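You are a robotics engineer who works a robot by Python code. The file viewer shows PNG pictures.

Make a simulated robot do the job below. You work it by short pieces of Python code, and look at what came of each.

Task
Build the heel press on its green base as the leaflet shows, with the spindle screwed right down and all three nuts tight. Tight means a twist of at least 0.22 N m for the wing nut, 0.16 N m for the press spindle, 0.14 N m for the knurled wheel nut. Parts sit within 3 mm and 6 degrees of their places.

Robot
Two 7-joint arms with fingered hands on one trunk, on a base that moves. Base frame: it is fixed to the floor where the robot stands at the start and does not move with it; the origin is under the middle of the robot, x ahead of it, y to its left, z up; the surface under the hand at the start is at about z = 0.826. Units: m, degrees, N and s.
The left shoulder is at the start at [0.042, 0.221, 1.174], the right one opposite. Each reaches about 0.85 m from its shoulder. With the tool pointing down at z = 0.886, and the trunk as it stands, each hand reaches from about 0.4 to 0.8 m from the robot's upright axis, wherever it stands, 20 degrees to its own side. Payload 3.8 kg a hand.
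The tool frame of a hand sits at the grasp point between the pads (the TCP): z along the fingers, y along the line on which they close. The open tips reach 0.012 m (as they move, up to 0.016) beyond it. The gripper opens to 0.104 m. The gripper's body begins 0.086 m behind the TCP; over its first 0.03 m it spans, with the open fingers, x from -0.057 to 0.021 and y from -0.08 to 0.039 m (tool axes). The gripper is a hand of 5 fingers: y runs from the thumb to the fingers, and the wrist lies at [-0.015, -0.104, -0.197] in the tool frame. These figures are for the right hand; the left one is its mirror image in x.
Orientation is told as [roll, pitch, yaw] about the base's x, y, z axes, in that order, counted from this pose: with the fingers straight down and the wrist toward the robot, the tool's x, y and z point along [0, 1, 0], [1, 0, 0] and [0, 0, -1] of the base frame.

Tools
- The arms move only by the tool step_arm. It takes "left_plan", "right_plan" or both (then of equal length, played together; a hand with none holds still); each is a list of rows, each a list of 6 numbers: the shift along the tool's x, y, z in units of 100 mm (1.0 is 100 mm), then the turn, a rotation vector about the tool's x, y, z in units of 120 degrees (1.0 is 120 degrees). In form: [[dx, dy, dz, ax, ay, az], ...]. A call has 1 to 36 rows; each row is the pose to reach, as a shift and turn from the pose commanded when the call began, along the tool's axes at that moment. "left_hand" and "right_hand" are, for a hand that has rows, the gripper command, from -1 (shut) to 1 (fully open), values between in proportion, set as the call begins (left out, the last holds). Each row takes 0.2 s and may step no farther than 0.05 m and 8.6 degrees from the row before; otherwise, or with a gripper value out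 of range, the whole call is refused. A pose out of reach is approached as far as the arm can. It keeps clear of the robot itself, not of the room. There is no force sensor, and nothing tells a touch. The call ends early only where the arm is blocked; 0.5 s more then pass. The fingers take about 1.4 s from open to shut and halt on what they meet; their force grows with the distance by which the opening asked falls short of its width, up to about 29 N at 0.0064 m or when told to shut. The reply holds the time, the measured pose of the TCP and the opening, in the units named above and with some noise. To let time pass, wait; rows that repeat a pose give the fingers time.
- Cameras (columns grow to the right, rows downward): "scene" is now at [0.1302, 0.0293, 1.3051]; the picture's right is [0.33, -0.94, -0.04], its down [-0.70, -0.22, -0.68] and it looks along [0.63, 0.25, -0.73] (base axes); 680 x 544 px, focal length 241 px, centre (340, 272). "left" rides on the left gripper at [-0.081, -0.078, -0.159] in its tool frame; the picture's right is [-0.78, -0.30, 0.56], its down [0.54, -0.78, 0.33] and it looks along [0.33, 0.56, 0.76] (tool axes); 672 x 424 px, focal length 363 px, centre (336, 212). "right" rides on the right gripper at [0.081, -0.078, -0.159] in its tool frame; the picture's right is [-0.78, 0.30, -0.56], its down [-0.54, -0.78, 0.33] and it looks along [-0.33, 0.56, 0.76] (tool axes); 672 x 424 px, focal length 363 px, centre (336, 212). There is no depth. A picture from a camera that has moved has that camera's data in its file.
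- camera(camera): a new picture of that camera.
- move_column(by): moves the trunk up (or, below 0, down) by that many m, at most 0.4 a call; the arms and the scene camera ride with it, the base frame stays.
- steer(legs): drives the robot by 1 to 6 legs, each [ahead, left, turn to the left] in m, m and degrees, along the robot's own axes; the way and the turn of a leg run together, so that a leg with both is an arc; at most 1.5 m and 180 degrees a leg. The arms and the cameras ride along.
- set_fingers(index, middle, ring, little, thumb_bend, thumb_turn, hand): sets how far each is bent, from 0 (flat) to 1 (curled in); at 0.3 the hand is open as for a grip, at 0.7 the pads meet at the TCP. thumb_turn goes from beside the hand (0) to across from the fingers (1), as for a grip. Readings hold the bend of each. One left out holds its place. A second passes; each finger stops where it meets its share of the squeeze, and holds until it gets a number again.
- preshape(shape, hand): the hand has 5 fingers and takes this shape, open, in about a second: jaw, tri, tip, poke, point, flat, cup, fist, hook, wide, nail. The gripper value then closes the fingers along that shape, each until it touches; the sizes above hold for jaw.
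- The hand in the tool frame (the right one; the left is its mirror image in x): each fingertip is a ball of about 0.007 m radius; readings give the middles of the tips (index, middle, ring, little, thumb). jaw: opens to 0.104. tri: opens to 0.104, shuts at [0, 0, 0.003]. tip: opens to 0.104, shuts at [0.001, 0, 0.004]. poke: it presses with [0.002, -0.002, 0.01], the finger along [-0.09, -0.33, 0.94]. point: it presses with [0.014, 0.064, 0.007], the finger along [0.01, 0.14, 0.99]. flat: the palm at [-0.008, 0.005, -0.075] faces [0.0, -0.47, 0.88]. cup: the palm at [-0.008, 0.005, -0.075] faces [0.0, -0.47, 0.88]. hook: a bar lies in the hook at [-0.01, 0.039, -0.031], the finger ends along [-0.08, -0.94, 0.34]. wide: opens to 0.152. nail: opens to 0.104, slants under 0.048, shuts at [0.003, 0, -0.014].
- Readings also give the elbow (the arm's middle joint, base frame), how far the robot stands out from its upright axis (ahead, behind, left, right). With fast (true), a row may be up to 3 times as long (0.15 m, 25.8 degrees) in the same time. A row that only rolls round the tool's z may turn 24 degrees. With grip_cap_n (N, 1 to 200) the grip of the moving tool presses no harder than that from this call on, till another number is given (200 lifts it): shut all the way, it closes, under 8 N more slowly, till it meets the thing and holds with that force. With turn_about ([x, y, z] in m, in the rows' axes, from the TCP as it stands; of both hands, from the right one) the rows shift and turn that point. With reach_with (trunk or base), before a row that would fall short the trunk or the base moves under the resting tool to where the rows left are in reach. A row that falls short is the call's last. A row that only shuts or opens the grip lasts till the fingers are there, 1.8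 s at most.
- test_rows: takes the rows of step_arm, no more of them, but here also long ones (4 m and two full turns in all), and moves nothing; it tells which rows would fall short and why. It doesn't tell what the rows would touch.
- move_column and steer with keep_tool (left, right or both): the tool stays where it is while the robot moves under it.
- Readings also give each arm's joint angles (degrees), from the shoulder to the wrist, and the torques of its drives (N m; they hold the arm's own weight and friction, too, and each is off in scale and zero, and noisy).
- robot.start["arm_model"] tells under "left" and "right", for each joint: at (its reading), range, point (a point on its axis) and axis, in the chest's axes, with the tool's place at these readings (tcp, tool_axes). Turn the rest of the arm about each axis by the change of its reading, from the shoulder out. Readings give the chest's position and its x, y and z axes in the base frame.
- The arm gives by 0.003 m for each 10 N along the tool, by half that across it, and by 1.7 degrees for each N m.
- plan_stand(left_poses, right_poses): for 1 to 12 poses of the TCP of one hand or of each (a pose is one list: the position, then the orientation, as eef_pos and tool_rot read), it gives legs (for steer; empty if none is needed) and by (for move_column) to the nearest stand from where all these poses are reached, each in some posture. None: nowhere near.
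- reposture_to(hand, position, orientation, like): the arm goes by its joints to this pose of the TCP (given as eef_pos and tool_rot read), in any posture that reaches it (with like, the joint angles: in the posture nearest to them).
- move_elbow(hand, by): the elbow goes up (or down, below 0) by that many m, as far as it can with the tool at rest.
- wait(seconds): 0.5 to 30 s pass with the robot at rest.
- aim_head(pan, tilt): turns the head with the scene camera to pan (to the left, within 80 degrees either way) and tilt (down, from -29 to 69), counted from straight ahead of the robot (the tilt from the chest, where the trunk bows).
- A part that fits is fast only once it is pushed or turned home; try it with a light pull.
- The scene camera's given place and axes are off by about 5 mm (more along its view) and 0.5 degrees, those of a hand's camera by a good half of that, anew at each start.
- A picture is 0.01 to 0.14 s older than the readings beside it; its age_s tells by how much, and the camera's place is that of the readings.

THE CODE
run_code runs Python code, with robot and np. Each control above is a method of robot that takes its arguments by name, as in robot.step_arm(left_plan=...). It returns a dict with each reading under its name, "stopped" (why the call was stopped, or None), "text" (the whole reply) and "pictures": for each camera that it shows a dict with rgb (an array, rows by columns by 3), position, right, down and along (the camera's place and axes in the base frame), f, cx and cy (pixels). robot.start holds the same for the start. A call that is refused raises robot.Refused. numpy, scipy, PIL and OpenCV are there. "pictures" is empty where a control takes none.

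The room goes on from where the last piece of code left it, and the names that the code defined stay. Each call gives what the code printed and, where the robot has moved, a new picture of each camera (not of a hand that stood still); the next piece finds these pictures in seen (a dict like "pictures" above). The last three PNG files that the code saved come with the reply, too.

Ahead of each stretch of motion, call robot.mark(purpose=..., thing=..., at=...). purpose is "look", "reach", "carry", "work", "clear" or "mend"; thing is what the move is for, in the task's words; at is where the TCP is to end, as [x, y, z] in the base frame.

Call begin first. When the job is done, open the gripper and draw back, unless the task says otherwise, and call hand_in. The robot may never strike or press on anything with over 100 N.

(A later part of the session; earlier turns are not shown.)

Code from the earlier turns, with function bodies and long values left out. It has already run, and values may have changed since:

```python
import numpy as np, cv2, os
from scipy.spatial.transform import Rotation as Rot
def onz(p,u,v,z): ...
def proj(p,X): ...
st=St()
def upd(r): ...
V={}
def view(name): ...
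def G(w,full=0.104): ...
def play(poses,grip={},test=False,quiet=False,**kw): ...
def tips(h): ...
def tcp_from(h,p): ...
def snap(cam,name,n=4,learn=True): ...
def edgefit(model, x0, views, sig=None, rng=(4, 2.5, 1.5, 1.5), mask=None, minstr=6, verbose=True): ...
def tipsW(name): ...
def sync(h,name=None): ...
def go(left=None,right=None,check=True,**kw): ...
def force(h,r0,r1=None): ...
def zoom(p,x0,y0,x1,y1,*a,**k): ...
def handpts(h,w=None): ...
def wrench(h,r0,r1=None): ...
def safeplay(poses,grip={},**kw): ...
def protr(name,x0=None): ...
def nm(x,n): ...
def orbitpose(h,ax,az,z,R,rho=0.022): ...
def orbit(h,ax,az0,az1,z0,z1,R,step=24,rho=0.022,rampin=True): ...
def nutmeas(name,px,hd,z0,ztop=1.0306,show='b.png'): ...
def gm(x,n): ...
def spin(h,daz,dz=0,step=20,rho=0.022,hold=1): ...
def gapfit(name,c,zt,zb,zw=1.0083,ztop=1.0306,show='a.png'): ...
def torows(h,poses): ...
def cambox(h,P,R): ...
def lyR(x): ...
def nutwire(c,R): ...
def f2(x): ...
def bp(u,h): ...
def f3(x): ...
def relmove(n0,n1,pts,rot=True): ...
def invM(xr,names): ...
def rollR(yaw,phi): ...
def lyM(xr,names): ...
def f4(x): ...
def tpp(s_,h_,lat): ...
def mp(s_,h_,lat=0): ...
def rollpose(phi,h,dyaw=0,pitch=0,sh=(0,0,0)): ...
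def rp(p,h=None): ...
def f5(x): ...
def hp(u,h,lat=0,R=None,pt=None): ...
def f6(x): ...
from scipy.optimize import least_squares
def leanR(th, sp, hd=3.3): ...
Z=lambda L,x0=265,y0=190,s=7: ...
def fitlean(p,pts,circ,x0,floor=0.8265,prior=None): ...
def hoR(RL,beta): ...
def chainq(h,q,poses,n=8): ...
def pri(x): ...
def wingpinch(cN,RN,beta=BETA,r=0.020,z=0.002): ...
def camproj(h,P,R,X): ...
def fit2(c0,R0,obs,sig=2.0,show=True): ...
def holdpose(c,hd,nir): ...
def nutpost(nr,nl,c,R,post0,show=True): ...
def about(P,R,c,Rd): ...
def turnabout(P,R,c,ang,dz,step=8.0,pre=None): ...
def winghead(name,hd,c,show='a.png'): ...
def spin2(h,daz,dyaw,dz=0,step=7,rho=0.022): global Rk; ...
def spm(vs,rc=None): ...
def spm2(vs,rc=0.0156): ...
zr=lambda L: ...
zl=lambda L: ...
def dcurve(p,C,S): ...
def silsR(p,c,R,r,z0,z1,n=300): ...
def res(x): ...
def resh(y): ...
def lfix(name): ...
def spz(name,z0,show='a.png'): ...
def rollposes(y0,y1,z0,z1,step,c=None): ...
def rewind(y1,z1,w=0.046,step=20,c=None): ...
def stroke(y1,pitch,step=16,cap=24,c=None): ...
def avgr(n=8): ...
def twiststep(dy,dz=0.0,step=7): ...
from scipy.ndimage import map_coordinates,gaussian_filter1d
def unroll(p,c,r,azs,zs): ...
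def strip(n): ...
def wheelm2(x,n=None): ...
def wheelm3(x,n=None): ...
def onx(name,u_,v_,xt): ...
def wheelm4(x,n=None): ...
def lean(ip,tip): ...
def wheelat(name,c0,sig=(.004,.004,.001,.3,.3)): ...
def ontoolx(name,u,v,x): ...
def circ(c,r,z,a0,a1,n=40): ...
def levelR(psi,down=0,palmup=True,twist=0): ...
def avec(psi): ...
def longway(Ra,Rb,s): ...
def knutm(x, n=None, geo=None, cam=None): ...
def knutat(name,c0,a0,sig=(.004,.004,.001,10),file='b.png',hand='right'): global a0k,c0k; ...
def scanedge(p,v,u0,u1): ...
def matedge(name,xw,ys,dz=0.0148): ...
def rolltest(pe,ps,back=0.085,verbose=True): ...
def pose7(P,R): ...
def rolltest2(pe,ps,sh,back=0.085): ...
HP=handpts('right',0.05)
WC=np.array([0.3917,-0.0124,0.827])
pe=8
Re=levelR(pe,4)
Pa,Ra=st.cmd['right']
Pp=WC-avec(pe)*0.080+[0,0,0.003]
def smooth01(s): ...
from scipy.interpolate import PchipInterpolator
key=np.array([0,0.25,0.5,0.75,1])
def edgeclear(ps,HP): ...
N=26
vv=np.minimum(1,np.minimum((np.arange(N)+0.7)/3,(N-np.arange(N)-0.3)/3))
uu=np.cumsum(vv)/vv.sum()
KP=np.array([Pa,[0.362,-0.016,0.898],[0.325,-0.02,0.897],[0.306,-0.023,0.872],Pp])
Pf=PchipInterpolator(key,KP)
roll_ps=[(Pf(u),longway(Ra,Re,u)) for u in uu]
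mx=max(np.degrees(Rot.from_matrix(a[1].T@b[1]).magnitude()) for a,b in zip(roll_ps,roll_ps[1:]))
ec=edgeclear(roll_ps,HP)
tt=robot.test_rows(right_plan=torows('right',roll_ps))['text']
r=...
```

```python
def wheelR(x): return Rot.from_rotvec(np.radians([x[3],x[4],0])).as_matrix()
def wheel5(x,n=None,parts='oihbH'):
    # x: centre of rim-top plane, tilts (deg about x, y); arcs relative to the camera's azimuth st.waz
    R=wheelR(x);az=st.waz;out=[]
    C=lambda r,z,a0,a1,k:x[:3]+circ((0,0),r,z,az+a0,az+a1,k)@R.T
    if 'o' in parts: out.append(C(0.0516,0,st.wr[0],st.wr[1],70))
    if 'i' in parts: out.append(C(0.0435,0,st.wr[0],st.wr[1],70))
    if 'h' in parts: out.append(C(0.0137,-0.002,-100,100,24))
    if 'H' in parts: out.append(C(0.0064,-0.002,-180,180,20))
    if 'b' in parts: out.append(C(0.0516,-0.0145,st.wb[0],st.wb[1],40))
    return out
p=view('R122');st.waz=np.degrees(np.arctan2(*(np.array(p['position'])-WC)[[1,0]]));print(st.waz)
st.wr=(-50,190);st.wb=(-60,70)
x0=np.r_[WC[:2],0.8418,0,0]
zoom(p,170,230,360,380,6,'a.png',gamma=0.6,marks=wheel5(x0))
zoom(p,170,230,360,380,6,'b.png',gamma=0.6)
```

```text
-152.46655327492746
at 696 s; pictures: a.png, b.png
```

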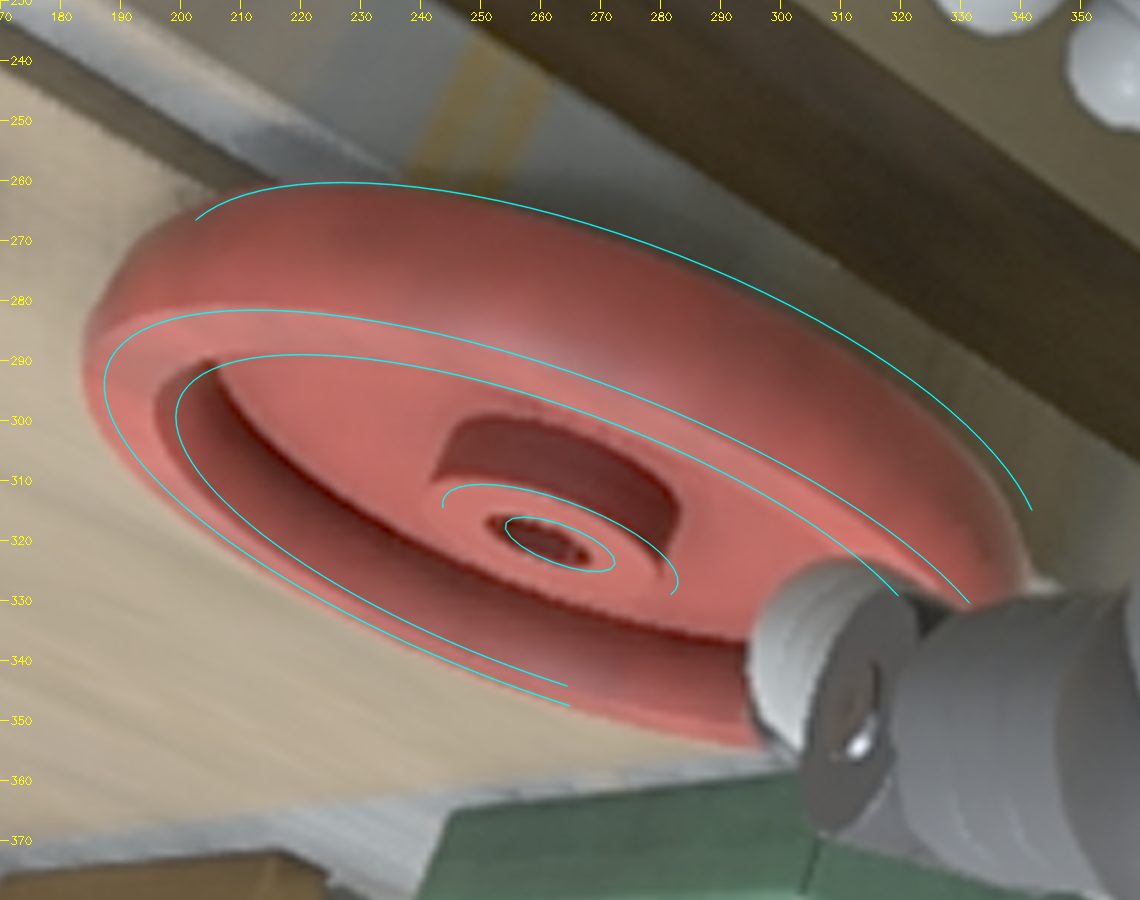

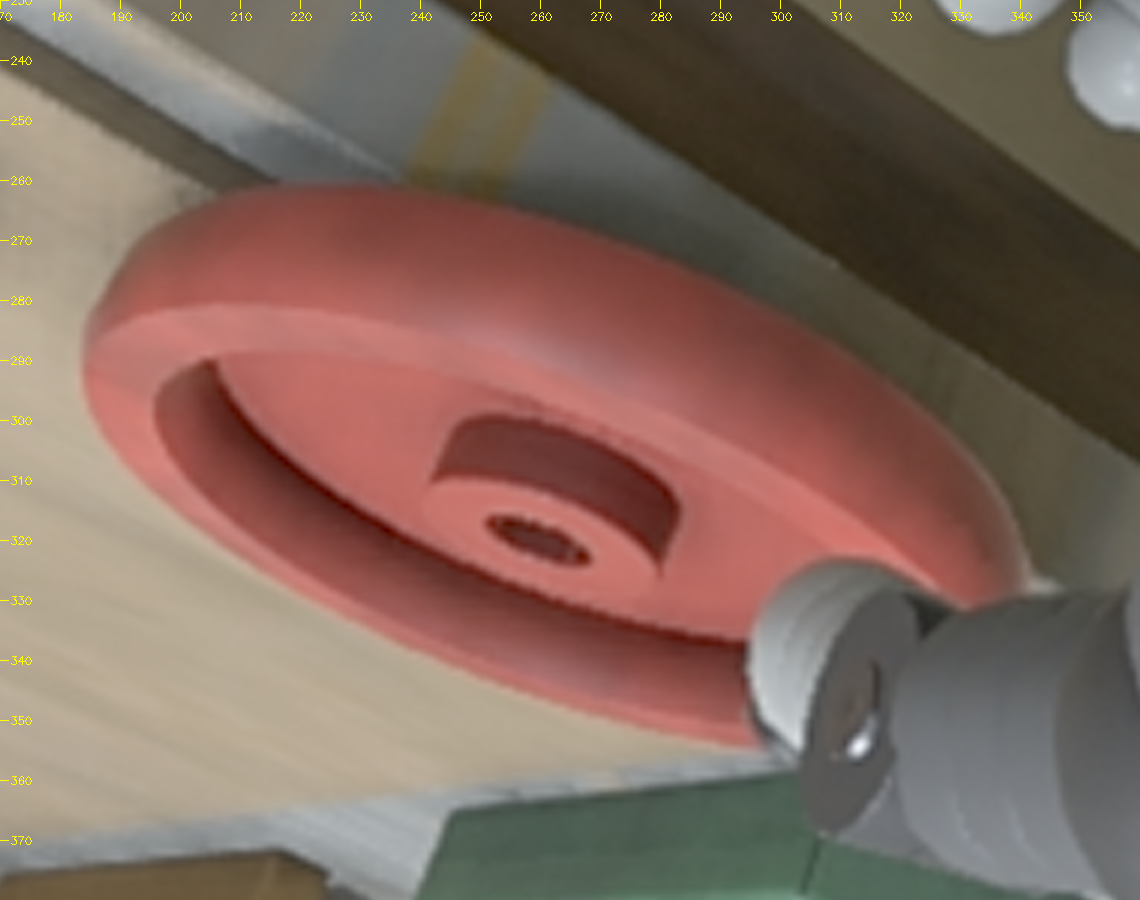

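```python
def wheel6(x,n=None):
    R=wheelR(x);az=st.waz
    C=lambda r,z,a0,a1,k:x[:3]+circ((0,0),r,z,az+a0,az+a1,k)@R.T
    out=[C(0.0516,0,st.wo[0],st.wo[1],60),C(0.0435,0,st.wi[0],st.wi[1],30),C(0.0416,-0.0097,st.ww[0],st.ww[1],24)]
    if st.hub: out+=[C(0.0137,-0.002,st.hub[0],st.hub[1],16),C(0.0137,-0.0097,st.hub[0]+10,st.hub[1]-10,12),C(0.0064,-0.002,-180,180,20)]
    return out
def wheelfit(name,x0,sig=(.004,.004,.004,.5,.5),rng=(6,4,2.5,1.5),file='a.png',hand='right',box=None,s_=5):
    p=view(name);st.waz=np.degrees(np.arctan2(*(np.array(p['position'])-x0[:3])[[1,0]]))
    x=edgefit(wheel6,np.array(x0,float),{name:p},sig=list(sig),rng=rng) if rng else np.array(x0,float)
    Pv,Rv=tcp_from(hand,V[name]['raw']);print('wheel top in tool',np.round(Rv.T@(x[:3]-Pv),4),'normal in tool',np.round(Rv.T@wheelR(x)[:,2],3),'TCP',np.round(Pv,4))
    uv=proj(p,np.vstack(wheel6(x)));lo=uv.min(0)-25;hi=uv.max(0)+45
    if box is None: box=(max(0,lo[0]),max(0,lo[1]-20),min(672,hi[0]),min(424,hi[1]-20))
    zoom(p,*box,s_,file,gamma=0.6,marks=wheel6(x)+list(tipsW(name)));return x
st.wo=(20,190);st.wi=(20,110);st.ww=(100,195);st.hub=(-80,80)
xw=wheelfit('R122',x0)
p=view('R122')
# bench top edge and mat top edge in this view
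for nme,uv,z in (('mat top',(205,261.5),xw[2]-0.0148),('mat top',(172,241.5),xw[2]-0.0148),('bench',(215,246.5),xw[2]-0.0198),('bench',(195,235),xw[2]-0.0198)): print(nme,np.round(onz(p,*uv,z),4))
```

```text
fit [ 0.3931 -0.0143  0.842  -0.1005 -0.0869] n {'R122': 161} med 0.12
wheel top in tool [ 0.0022 -0.0183  0.0786] normal in tool [-0.003 -0.997 -0.073] TCP [ 0.3139 -0.0234  0.8294]
mat top [ 0.3901 -0.0661  0.8272]
mat top [ 0.3909 -0.0888  0.8272]
bench [ 0.3759 -0.0693  0.8222]
bench [ 0.3777 -0.0823  0.8222]
at 696 s; pictures: a.png
```

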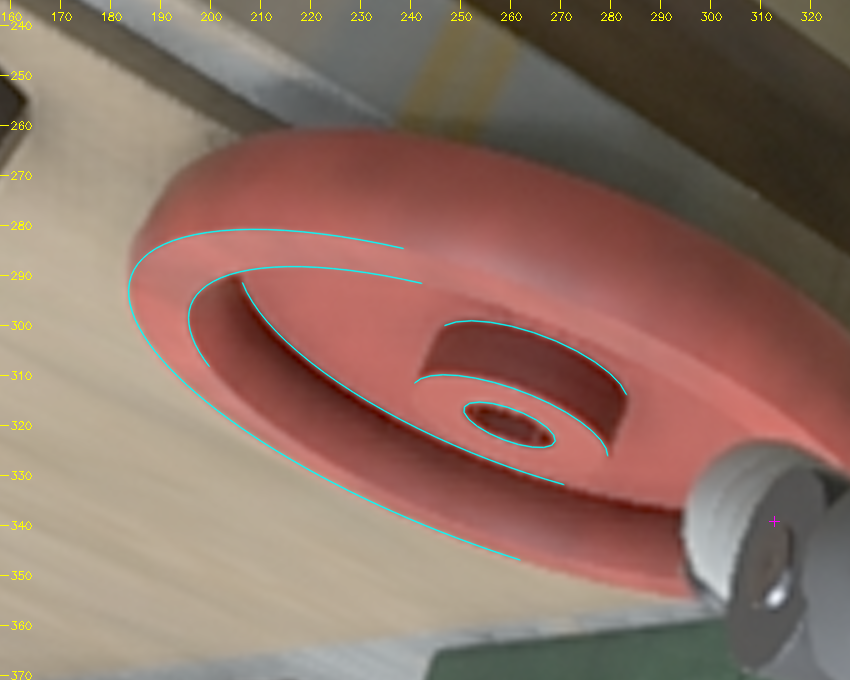

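```python
r_free=st.r
Pq=np.array([0.358,-0.0191,0.8317])
go(right=[(Pq,Re,0.04)])
snap('right','R123',4)
st.wo=(30,170);st.wi=(30,110);st.ww=(100,170);st.hub=(-10,80)
xw=wheelfit('R123',xw,box=(170,190,420,380),s_=4.5)
print(np.round(tipsW('R123'),4))
```

```text
t=698.0 stopped=None
 right pos [ 0.3588 -0.0166  0.8329] rot [-1.0, 85.8, -172.9] w 0.0489 err(mm) [0.8 2.5 1.2] (deg) [0.  0.2 0.1]
   q [59.3, 17.6, -127.9, 104.8, -0.1, -89.1, -49.6] tq [13.88, -0.46, 6.12, 4.16, -0.69, -0.5, 0.18] elbow [0.3152, -0.2557, 1.1305]
 TEXT: ["right joints allow a turn about the tool's z of: [80.0, -70.0]"]
fit [ 0.3925 -0.0136  0.8437 -0.2152 -0.1322] n {'R123': 159} med 0.12
wheel top in tool [ 0.0006 -0.0121  0.033 ] normal in tool [-0.004 -0.997 -0.074] TCP [ 0.3589 -0.0178  0.834 ]
[[ 0.3621 -0.0262  0.8018]
 [ 0.3595 -0.0086  0.8016]
 [ 0.3016 -0.0001  0.8453]
 [ 0.2926  0.0094  0.8462]
 [ 0.3639 -0.0163  0.867 ]]
at 698 s; pictures: scene, right, a.png
```

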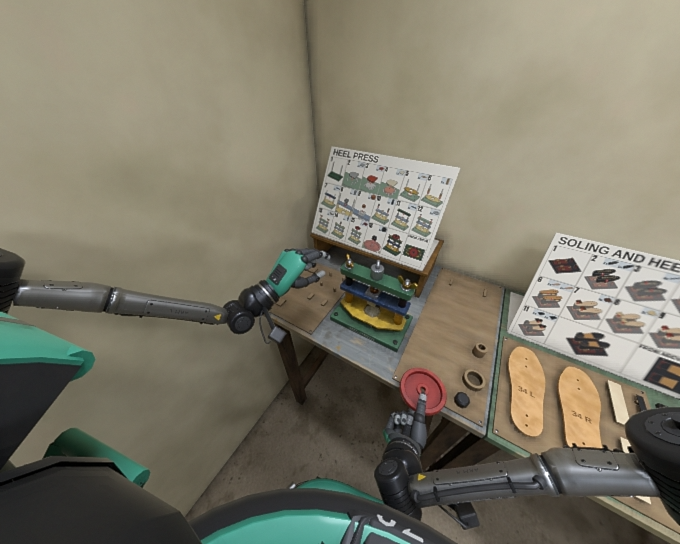

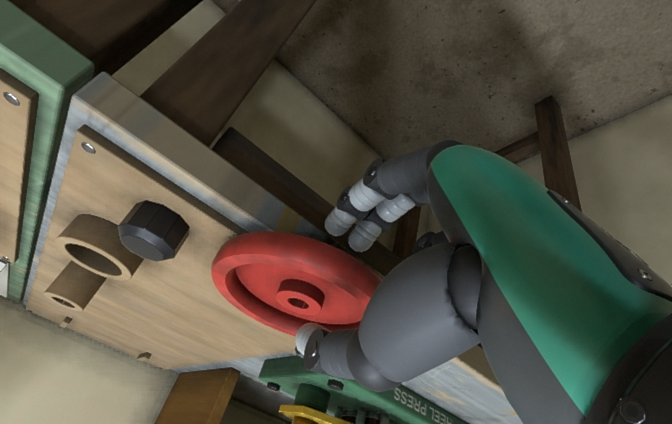

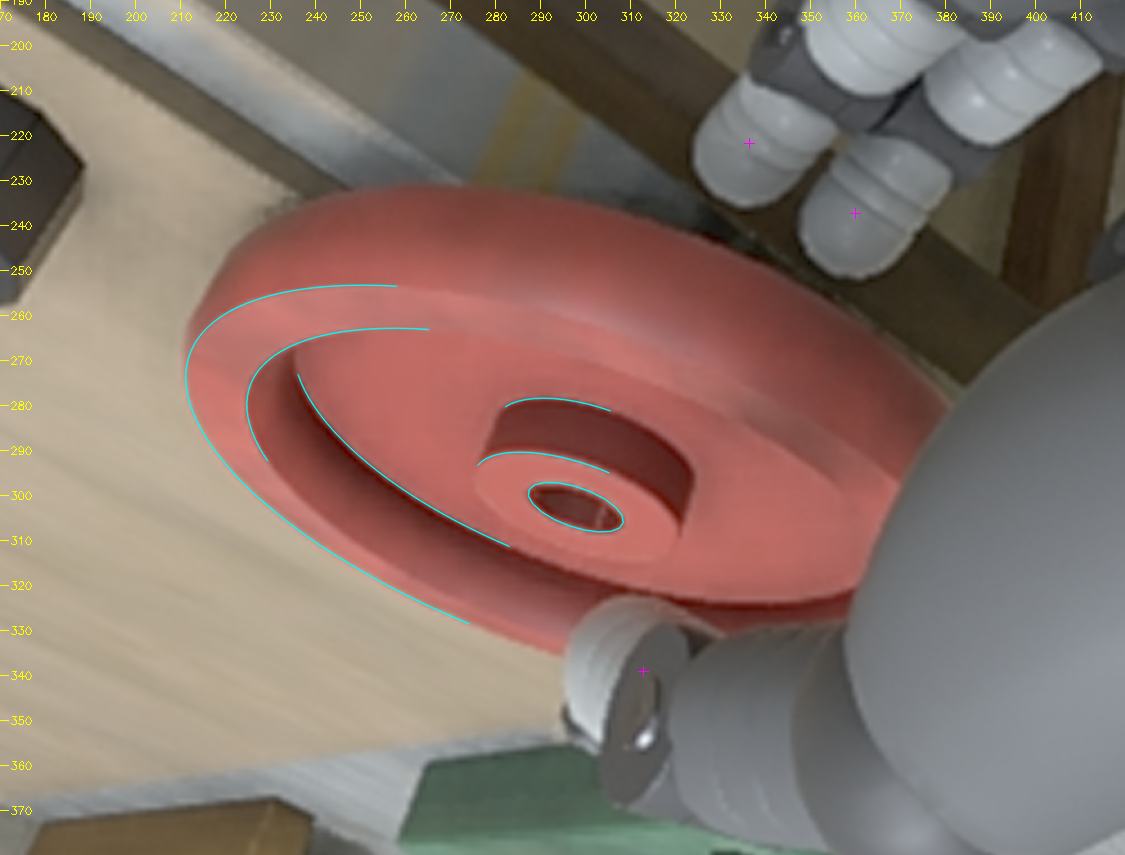

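```python
Pq2=Pq+avec(pe)*0.0012+[0,0,-0.0008]
go(right=[(Pq2,Re,0.005)],gr=-1,grip_cap_n=22,hold=6)
tips('right');print(force('right',r_free))
snap('right','R124',4,learn=False)
st.hub=(30,100);st.ww=(100,150);st.wo=(30,160)
xw2=wheelfit('R124',xw,sig=(.004,.004,.004,8,8),rng=(9,6,4,2.5,1.5),box=(170,190,420,380),s_=4.5)
```

```text
t=701.9 stopped=None
 right pos [ 0.3596 -0.0176  0.8301] rot [-0.8, 85.7, -172.8] w 0.0051 err(mm) [ 0.4  1.3 -0.8] (deg) [ 0.   0.3 -0. ]
   q [59.3, 17.7, -127.9, 104.5, -0.1, -88.7, -49.6] tq [15.52, -0.92, 7.34, 4.46, -0.92, -0.88, 0.16] elbow [0.3186, -0.2589, 1.132]
 TEXT: ["right joints allow a turn about the tool's z of: [80.0, -70.0]"]
right tri w 0.0051 bend [0.7, 0.7, 1.0, 1.0, 0.68, 1.0] tips [[0.0074, 0.0073, 0.0035], [-0.0122, 0.0072, 0.0037], [-0.0249, -0.0056, -0.0658], [-0.0376, -0.0065, -0.0717], [0.0001, -0.0058, 0.0011]]
[-2.5 -0.8 -1.2]
fit [  0.3868  -0.015    0.8508   6.5154 -14.6702] n {'R124': 161} med 0.13
wheel top in tool [ 0.0011 -0.022   0.0253] normal in tool [ 0.075 -0.939 -0.337] TCP [ 0.36   -0.0177  0.8307]
at 702 s; pictures: scene, right, a.png
```

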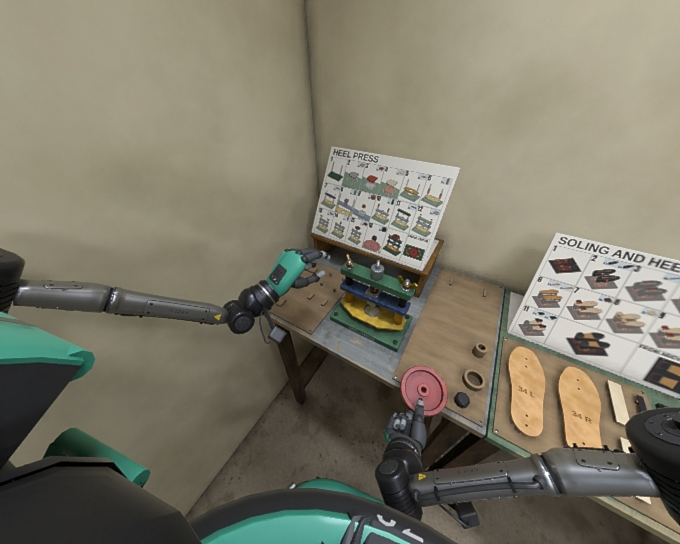

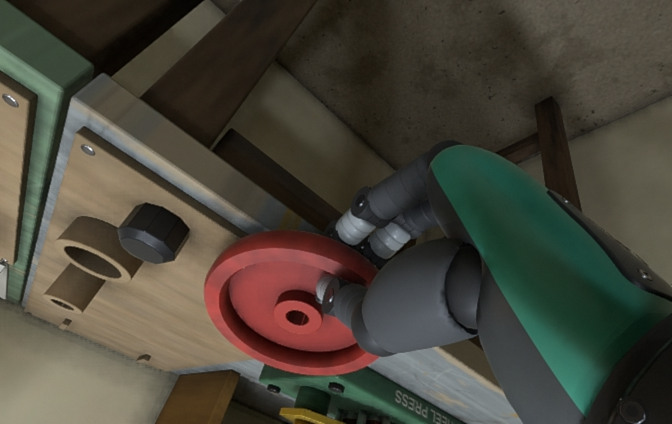

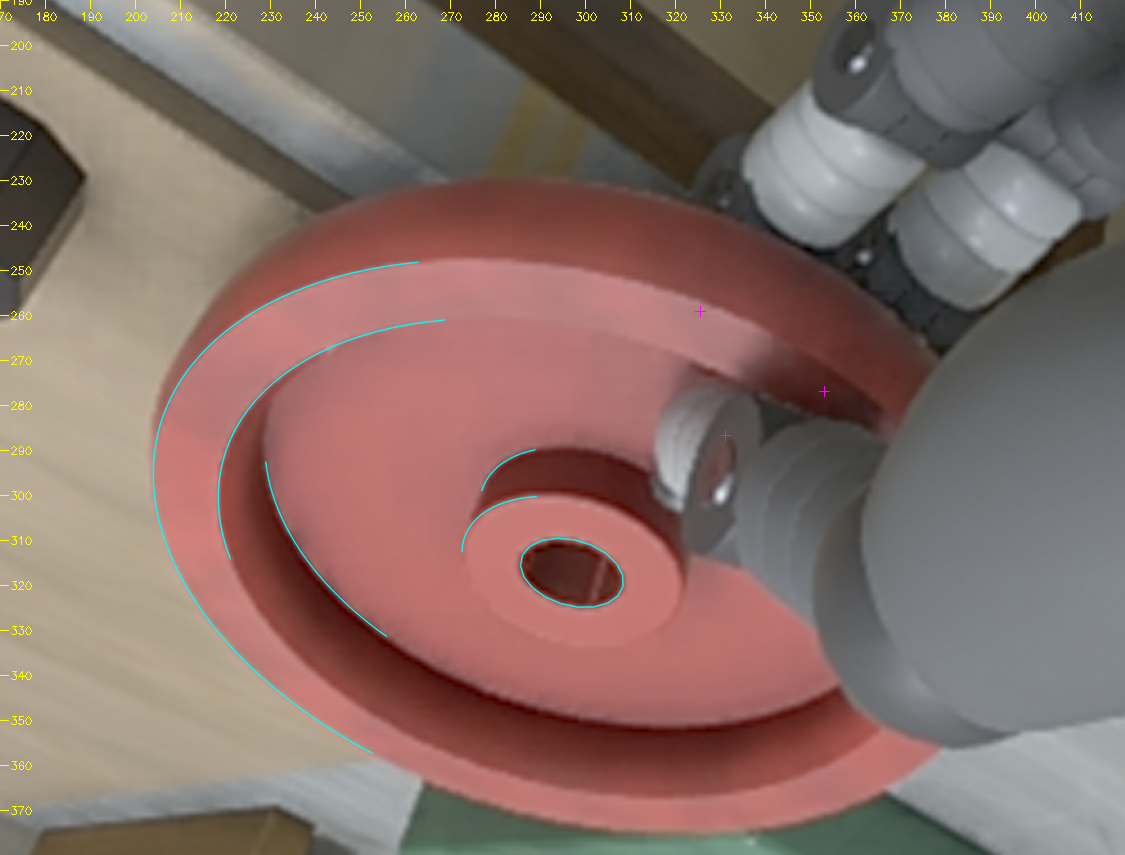

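```python
def setinhand(name,x):
    Pv,Rv=tcp_from('right',V[name]['raw']);st.wc=Rv.T@(x[:3]-Pv);st.wn=Rv.T@wheelR(x)[:,2]
def wheelpose(c,psi):
    # hand pose that holds the wheel level with its rim-top centre at c, fingers heading psi
    n=st.wn/np.linalg.norm(st.wn);a=np.array([0,0,1.])-n*n[2];a/=np.linalg.norm(a)
    R=np.c_[avec(psi),np.cross([0,0,1.],avec(psi)),[0,0,1.]]@np.c_[a,np.cross(n,a),n].T
    return np.array(c,float)-R@st.wc,R
def wheelpred():
    P,R=st.cmd['right'];n=R@st.wn
    return np.r_[P+R@st.wc,np.degrees(-np.arcsin(n[1])),np.degrees(np.arcsin(n[0]))]
setinhand('R124',xw2)
P_,R_=wheelpose([0.41,-0.012,0.888],8)
robot.mark(purpose='carry',thing='red wheel',at=[0.487,0.181,1.038])
Pc0,Rc0=st.cmd['right']
go(right=[(Pc0+[0,0,0.012],Rc0,0.04),(P_,R_,0.05,20)])
tips('right')
snap('right','R125',4,learn=False)
xw3=wheelfit('R125',wheelpred(),sig=(.004,.004,.004,5,5),rng=(6,4,2.5,1.5),box=(170,190,420,380),s_=4.5)
```

```text
t=704.0 stopped=None
 right pos [ 0.38   -0.016   0.8762] rot [12.2, 69.7, -159.1] w 0.0044 err(mm) [0.9 1.  0.4] (deg) [ 0.1  0.1 -0.1]
   q [69.2, 25.0, -118.5, 114.8, 22.9, -83.5, -65.5] tq [16.97, -0.64, 8.41, 4.06, -0.88, -0.44, 0.18] elbow [0.3407, -0.29, 1.1832]
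 TEXT: ["right joints allow a turn about the tool's z of: [150.0, -90.0]"]
right tri w 0.0044 bend [0.71, 0.7, 1.0, 1.0, 0.68, 1.0] tips [[0.0078, 0.0053, 0.0028], [-0.0088, 0.0069, 0.0028], [-0.0249, -0.0056, -0.0658], [-0.0376, -0.0065, -0.0717], [-0.0033, -0.0057, 0.0011]]
fit [ 0.4039 -0.0122  0.8879 -6.3634 -7.2861] n {'R125': 122} med 0.51
wheel top in tool [ 0.0002 -0.0186  0.0188] normal in tool [-0.057 -0.897 -0.438] TCP [ 0.3803 -0.0168  0.8769]
at 704 s; pictures: scene, right, a.png
```

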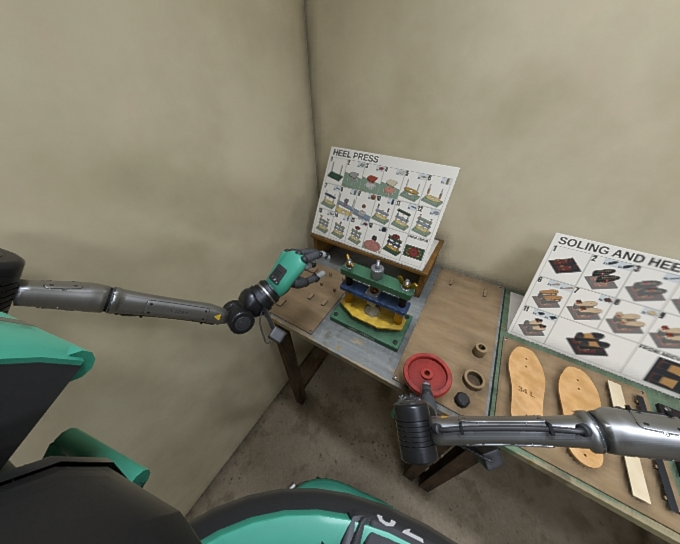

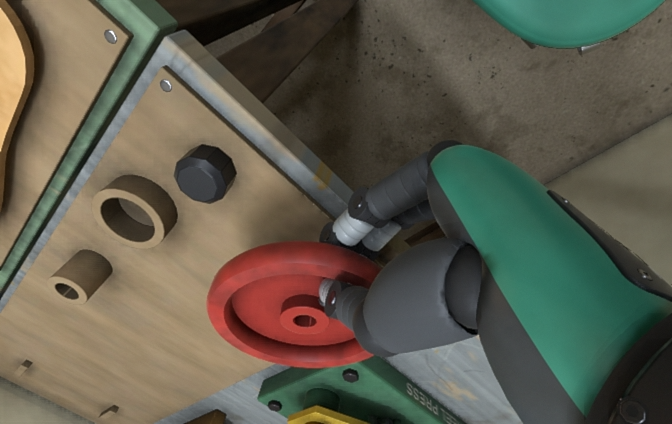

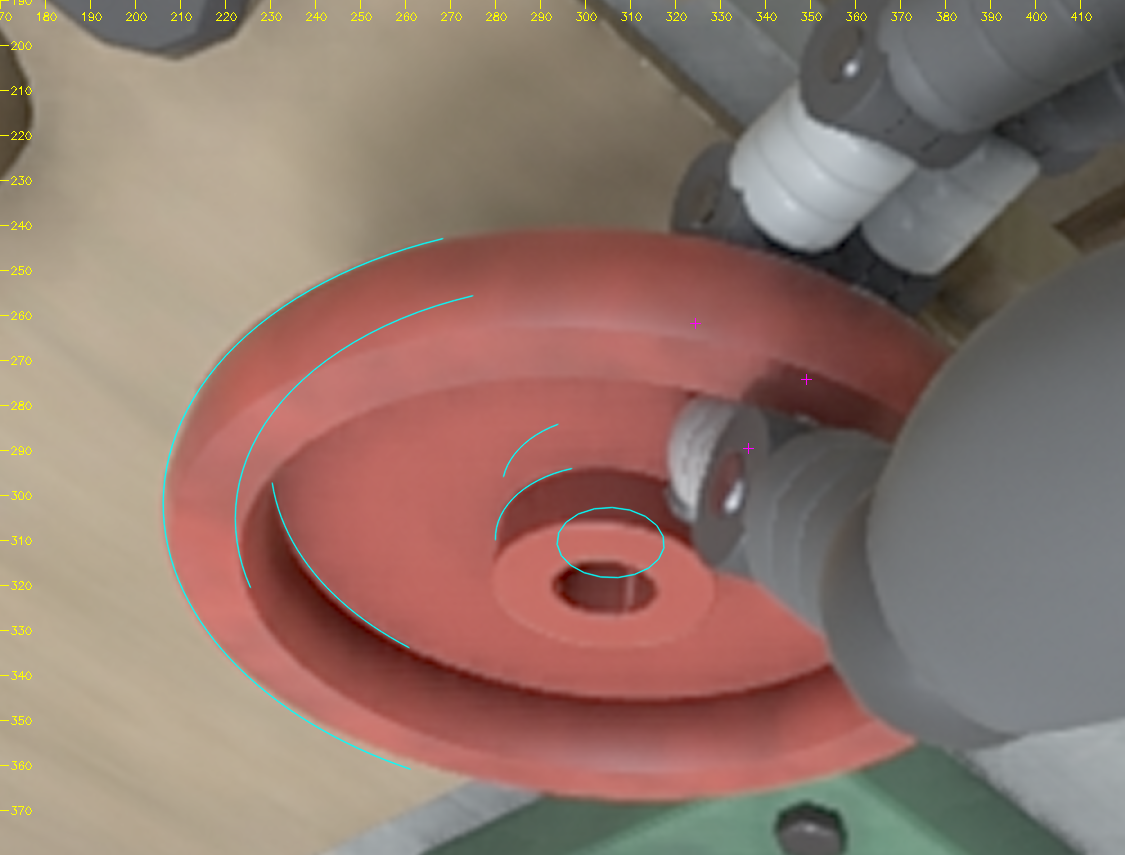

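```python
def wheelpts(name,x0,outer,hole,inner=(),sig=(.02,.02,.02,30,30)):
    p=view(name)
    def dist(uv,pts): 
        a=uv[:-1][None];b=uv[1:][None];q=np.array(pts,float)[:,None]
        t_=np.clip(((q-a)*(b-a)).sum(-1)/((b-a)**2).sum(-1),0,1)
        return np.linalg.norm(q-a-t_[...,None]*(b-a),axis=-1).min(1)
    def rs(x):
        R=wheelR(x);C=lambda r,z:proj(p,x[:3]+circ((0,0),r,z,0,360,181)@R.T)
        o=[dist(C(0.0516,0),outer),(proj(p,(x[:3]-R[:,2]*0.002)[None])[0]-hole)*2,(x-x0)/np.array(sig)*0.1]
        if len(inner): o.append(dist(C(0.0435,0),inner))
        return np.concatenate(o)
    s_=least_squares(rs,np.array(x0,float),x_scale=[.001,.001,.001,1,1]);print('pts fit',np.round(s_.x,4),'rms',np.sqrt(np.mean(s_.fun**2)).round(2));return s_.x
x1=wheelpts('R125',wheelpred(),[(209,301),(240,272.5),(290,262.5),(330,266.5),(250,355.5),(300,367.3),(350,362.5),(215,330)],np.array([304.5,320]),[(224,308),(260,279),(300,274)])
st.hub=(20,100);st.ww=(100,190);st.wo=(40,200);st.wi=(40,100)
xw3=wheelfit('R125',x1,sig=(.004,.004,.004,5,5),rng=(3,2.5,1.5),box=(170,190,420,380),s_=4.5)
```

```text
pts fit [ 0.4105 -0.0065  0.8879 -9.8109 -1.3868] rms 0.34
fit [ 0.4103 -0.0067  0.8882 -9.2913 -0.8658] n {'R125': 160} med 0.13
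wheel top in tool [-0.0041 -0.0217  0.0254] normal in tool [-0.089 -0.94  -0.328] TCP [ 0.3803 -0.0168  0.8769]
at 704 s; pictures: a.png
```

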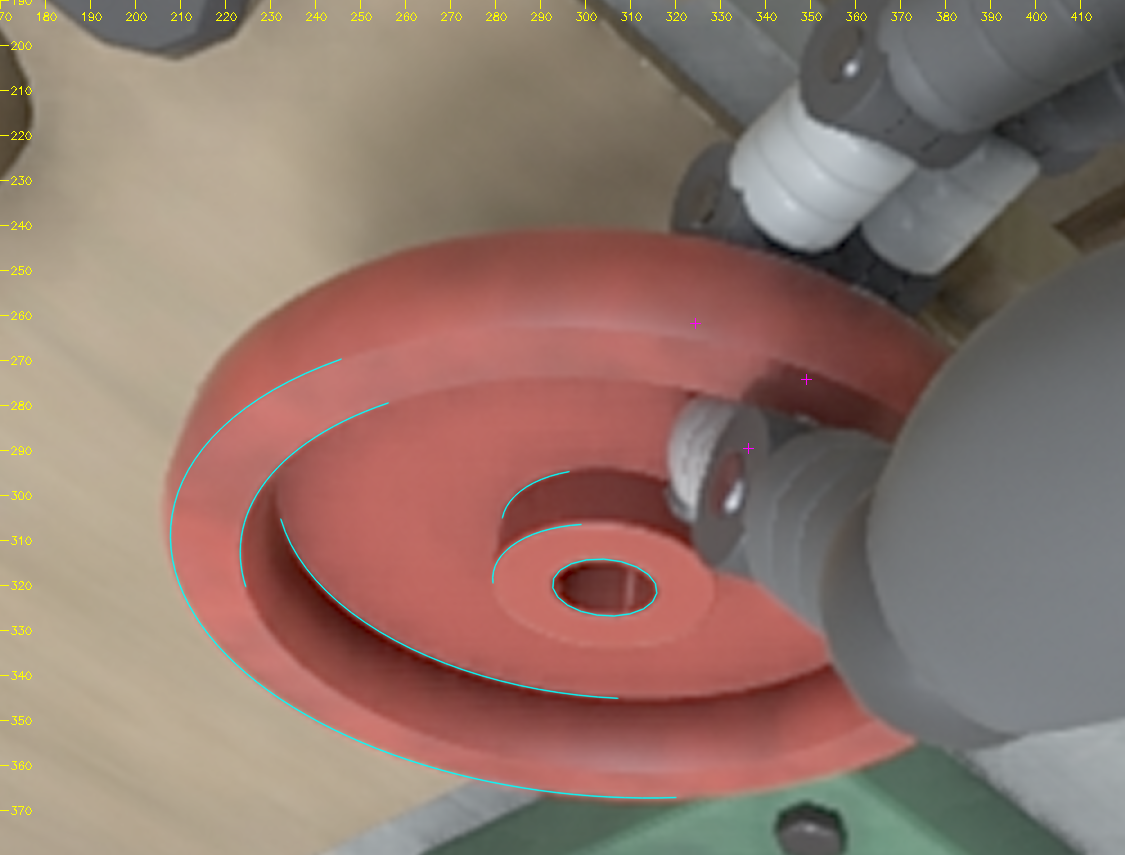

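```python
setinhand('R125',xw3)
P_,R_=wheelpose([0.43,-0.005,0.925],10)
go(right=[(P_,R_,0.05,15)],hold=2)
tips('right')
snap('right','R126',4,learn=False)
xw4=wheelfit('R126',wheelpred(),sig=(.004,.004,.004,5,5),rng=(6,4,2.5,1.5),box=(170,190,420,380),s_=4.5)
```

```text
t=706.0 stopped=None
 right pos [ 0.4013 -0.0108  0.912 ] rot [-14.0, 70.2, 175.3] w 0.0043 err(mm) [ 1.7  1.6 -0.6] (deg) [-0.4 -0.   0.3]
   q [73.5, 31.6, -115.8, 120.5, 22.7, -77.3, -63.7] tq [18.12, -0.15, 9.47, 3.9, -0.87, -0.3, 0.13] elbow [0.3467, -0.3196, 1.2055]
 TEXT: ["right joints allow a turn about the tool's z of: [260.0, -100.0]"]
right tri w 0.0043 bend [0.71, 0.71, 1.0, 1.0, 0.68, 1.0] tips [[0.0099, 0.0055, 0.0028], [-0.0092, 0.0047, 0.002], [-0.0249, -0.0056, -0.0658], [-0.0376, -0.0065, -0.0717], [0.0035, -0.0061, 0.0009]]
fit [ 0.432  -0.0037  0.9229  4.599  -1.6065] n {'R126': 107} med 0.51
wheel top in tool [-0.0042 -0.0189  0.0266] normal in tool [-0.007 -0.93  -0.367] TCP [ 0.4015 -0.0117  0.9136]
at 706 s; pictures: scene, right, a.png
```

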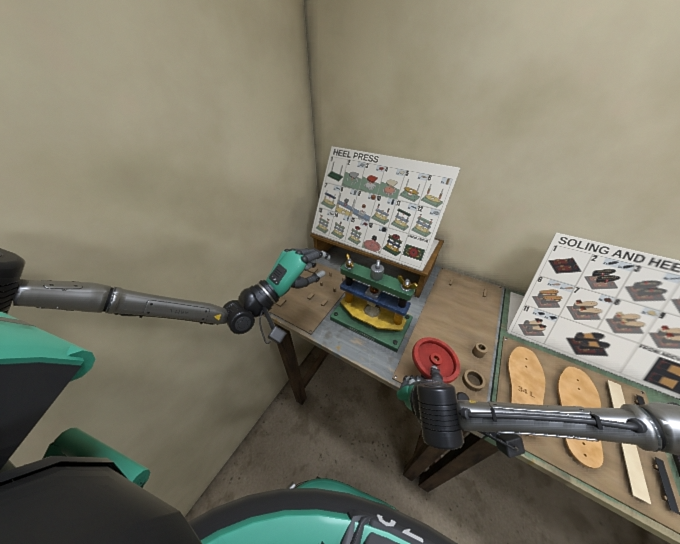

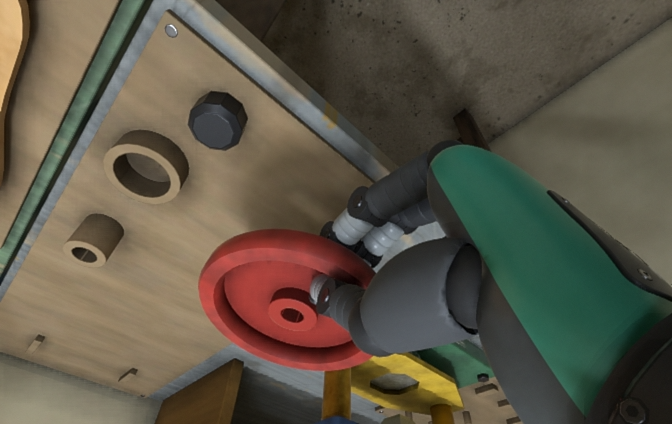

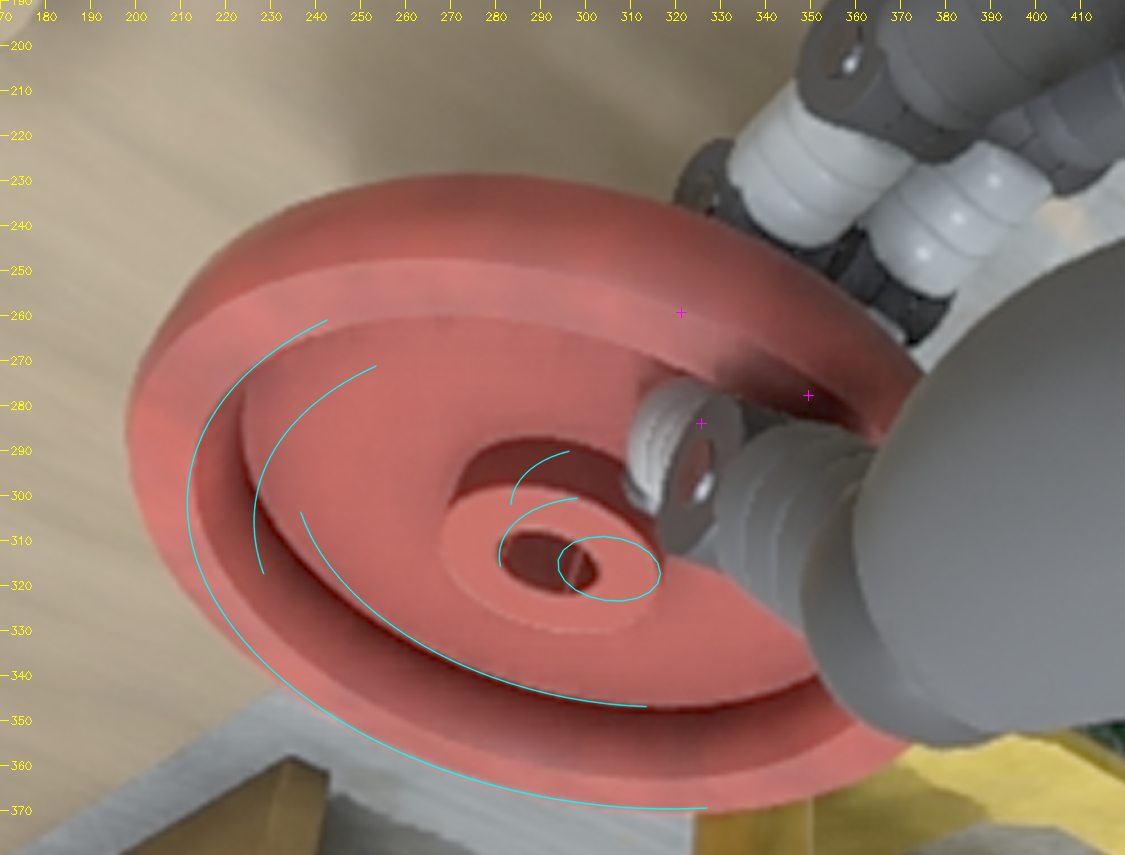

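```python
import io,contextlib
def wheelscore(name,x):
    p=view(name);g=p['rgb'].astype(float);tot=[]
    for c in wheel6(x):
        uv=proj(p,c);t_=np.gradient(uv,axis=0);t_/=np.linalg.norm(t_,axis=1,keepdims=True);nn=np.c_[-t_[:,1],t_[:,0]]
        f_=lambda q:np.stack([map_coordinates(g[...,k],[q[:,1],q[:,0]],order=1) for k in range(3)],1)
        tot.append(np.minimum(np.linalg.norm(f_(uv+nn*1.2)-f_(uv-nn*1.2),axis=1),30))
    return np.concatenate(tot).mean()
def wheelauto(name,show=True,rolls=(-8,-4,0,4,8),wc=None):
    p=view(name);Pv,Rv=tcp_from('right',V[name]['raw']);best=[]
    for ro in rolls:
        n=Rv@np.array([np.sin(np.radians(ro)),-0.94,-0.333]);n/=np.linalg.norm(n)
        c=Pv+Rv@(np.array([-0.0014+0.00056*ro,-0.0218,0.0253]) if wc is None else wc)
        x0=np.r_[c,np.degrees(-np.arcsin(n[1])),np.degrees(np.arcsin(n[0]))]
        st.waz=np.degrees(np.arctan2(*(np.array(p['position'])-c)[[1,0]]))
        x=edgefit(wheel6,x0,{name:p},sig=[.004,.004,.004,5,5],rng=(5,3,2,1.5),verbose=False)
        best.append((wheelscore(name,x),x))
    sc,x=max(best,key=lambda b:b[0]);print(name,'score',round(sc,1),'x',np.round(x,4))
    wheelfit(name,x,rng=None,box=(170,190,420,380),s_=4.5);return x
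xw4=wheelauto('R126')
for i in range(2):
    r=robot.wait(seconds=0.6);upd(r);tips('right')
    snap('right','R127_%d'%i,2,learn=False);xw4=wheelauto('R127_%d'%i)
```

```text
R126 score 29.6 x [ 0.4335 -0.0124  0.9256  7.9599  3.2937]
wheel top in tool [ 0.0043 -0.0222  0.0257] normal in tool [ 0.064 -0.953 -0.295] TCP [ 0.4015 -0.0117  0.9136]
right tri w 0.0043 bend [0.7, 0.71, 1.0, 1.0, 0.68, 1.0] tips [[0.0062, 0.0068, 0.0025], [-0.0092, 0.0047, 0.002], [-0.0249, -0.0056, -0.0658], [-0.0376, -0.0065, -0.0717], [0.001, -0.0066, 0.0008]]
R127_0 score 29.6 x [ 0.433  -0.0104  0.9248 11.6281  4.5487]
wheel top in tool [ 0.0024 -0.0213  0.0258] normal in tool [ 0.13  -0.951 -0.281] TCP [ 0.4014 -0.0117  0.9135]
right tri w 0.005 bend [0.7, 0.71, 1.0, 1.0, 0.68, 1.0] tips [[0.0053, 0.0074, 0.0034], [-0.0104, 0.0047, 0.0015], [-0.0249, -0.0056, -0.0658], [-0.0376, -0.0065, -0.0717], [-0.0003, -0.0069, 0.0009]]
R127_1 score 29.6 x [ 0.4328 -0.0091  0.9246 10.7292  4.6362]
wheel top in tool [ 0.0011 -0.0211  0.026 ] normal in tool [ 0.115 -0.954 -0.278] TCP [ 0.4013 -0.0117  0.9135]
at 707 s; pictures: scene, a.png
```

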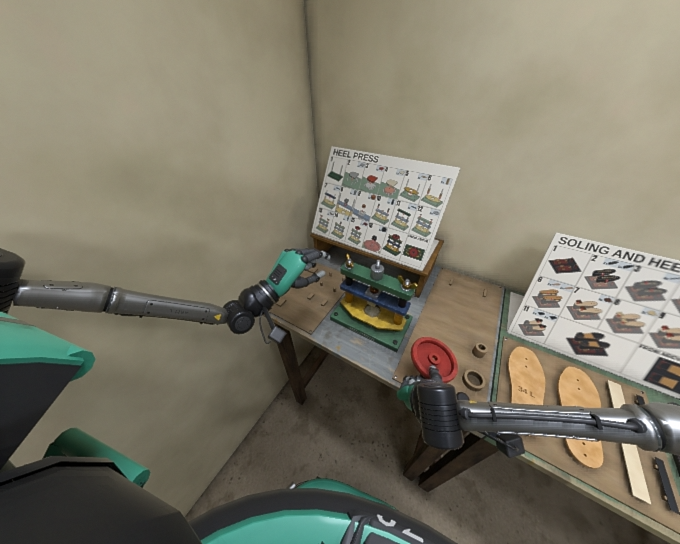

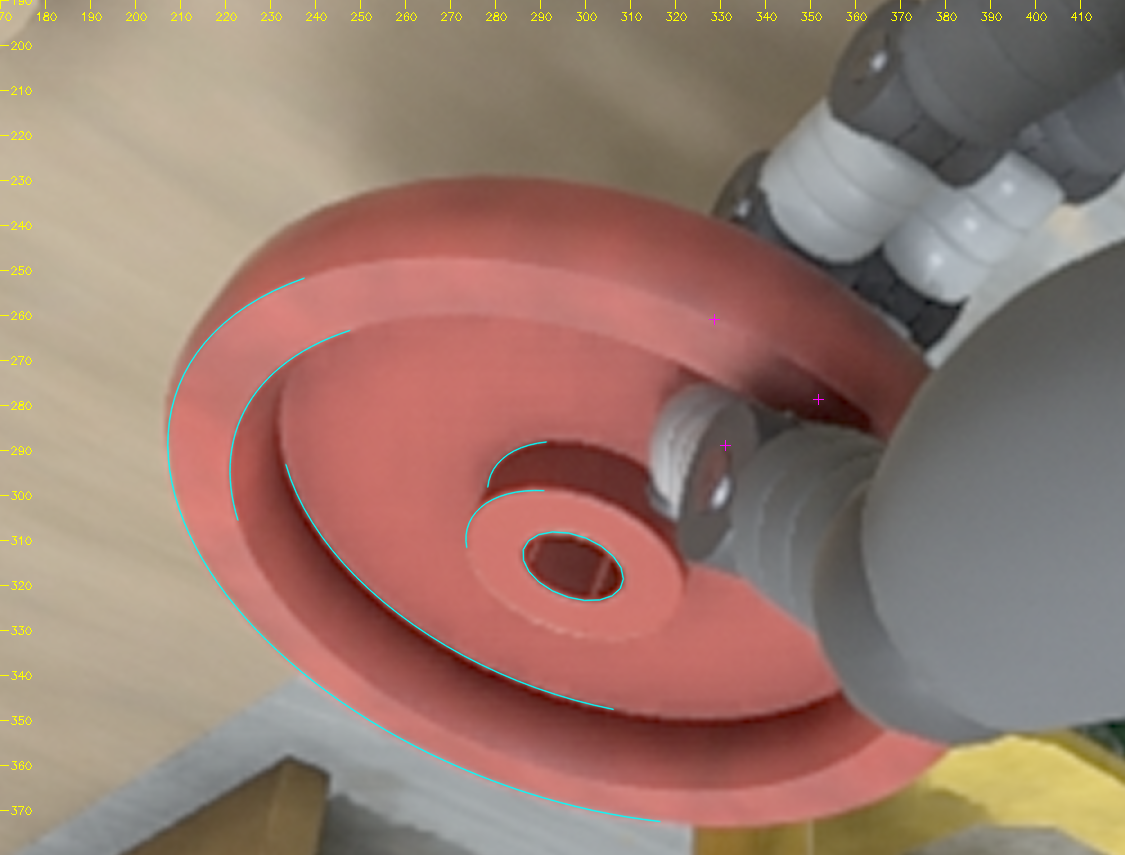

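```python
r=play({'right':[st.cmd['right']]*4},{'right':-1},quiet=True,grip_cap_n=13);print(st.r['t']);tips('right')
snap('right','R128',2,learn=False);xw4=wheelauto('R128',rolls=(-8,-3,2,7,12))
for i in range(2):
    r=robot.wait(seconds=0.6);upd(r);tips('right')
    snap('right','R129_%d'%i,2,learn=False);xw4=wheelauto('R129_%d'%i,rolls=(-8,-3,2,7,12))
```

```text
708.4
right tri w 0.0043 bend [0.71, 0.7, 1.0, 1.0, 0.68, 1.0] tips [[0.0093, 0.0052, 0.0037], [-0.0095, 0.0075, 0.0031], [-0.0249, -0.0056, -0.0658], [-0.0376, -0.0065, -0.0717], [-0.0036, -0.0078, 0.0031]]
R128 score 18.7 x [ 0.4212 -0.018   0.9358  9.0287  3.7717]
wheel top in tool [ 0.0073 -0.0279  0.01  ] normal in tool [ 0.083 -0.954 -0.289] TCP [ 0.4014 -0.0117  0.9135]
right tri w 0.0053 bend [0.71, 0.71, 1.0, 1.0, 0.67, 1.0] tips [[0.0093, 0.0052, 0.0037], [-0.0093, 0.0065, 0.002], [-0.0249, -0.0056, -0.0658], [-0.0376, -0.0065, -0.0717], [-0.0022, -0.0083, 0.0017]]
R129_0 score 29.2 x [ 0.4333 -0.0108  0.924   0.5489  6.0802]
wheel top in tool [ 0.0029 -0.0206  0.0263] normal in tool [-0.057 -0.971 -0.23 ] TCP [ 0.4014 -0.0117  0.9135]
right tri w 0.0052 bend [0.71, 0.71, 1.0, 1.0, 0.67, 1.0] tips [[0.0093, 0.0052, 0.0037], [-0.0093, 0.0065, 0.002], [-0.0249, -0.0056, -0.0658], [-0.0376, -0.0065, -0.0717], [-0.0022, -0.0083, 0.0017]]
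R129_1 score 18.9 x [ 0.4217 -0.0191  0.9349 12.8501  5.3278]
wheel top in tool [ 0.0084 -0.0272  0.0106] normal in tool [ 0.153 -0.951 -0.271] TCP [ 0.4014 -0.0117  0.9135]
at 710 s; pictures: scene, a.png
```

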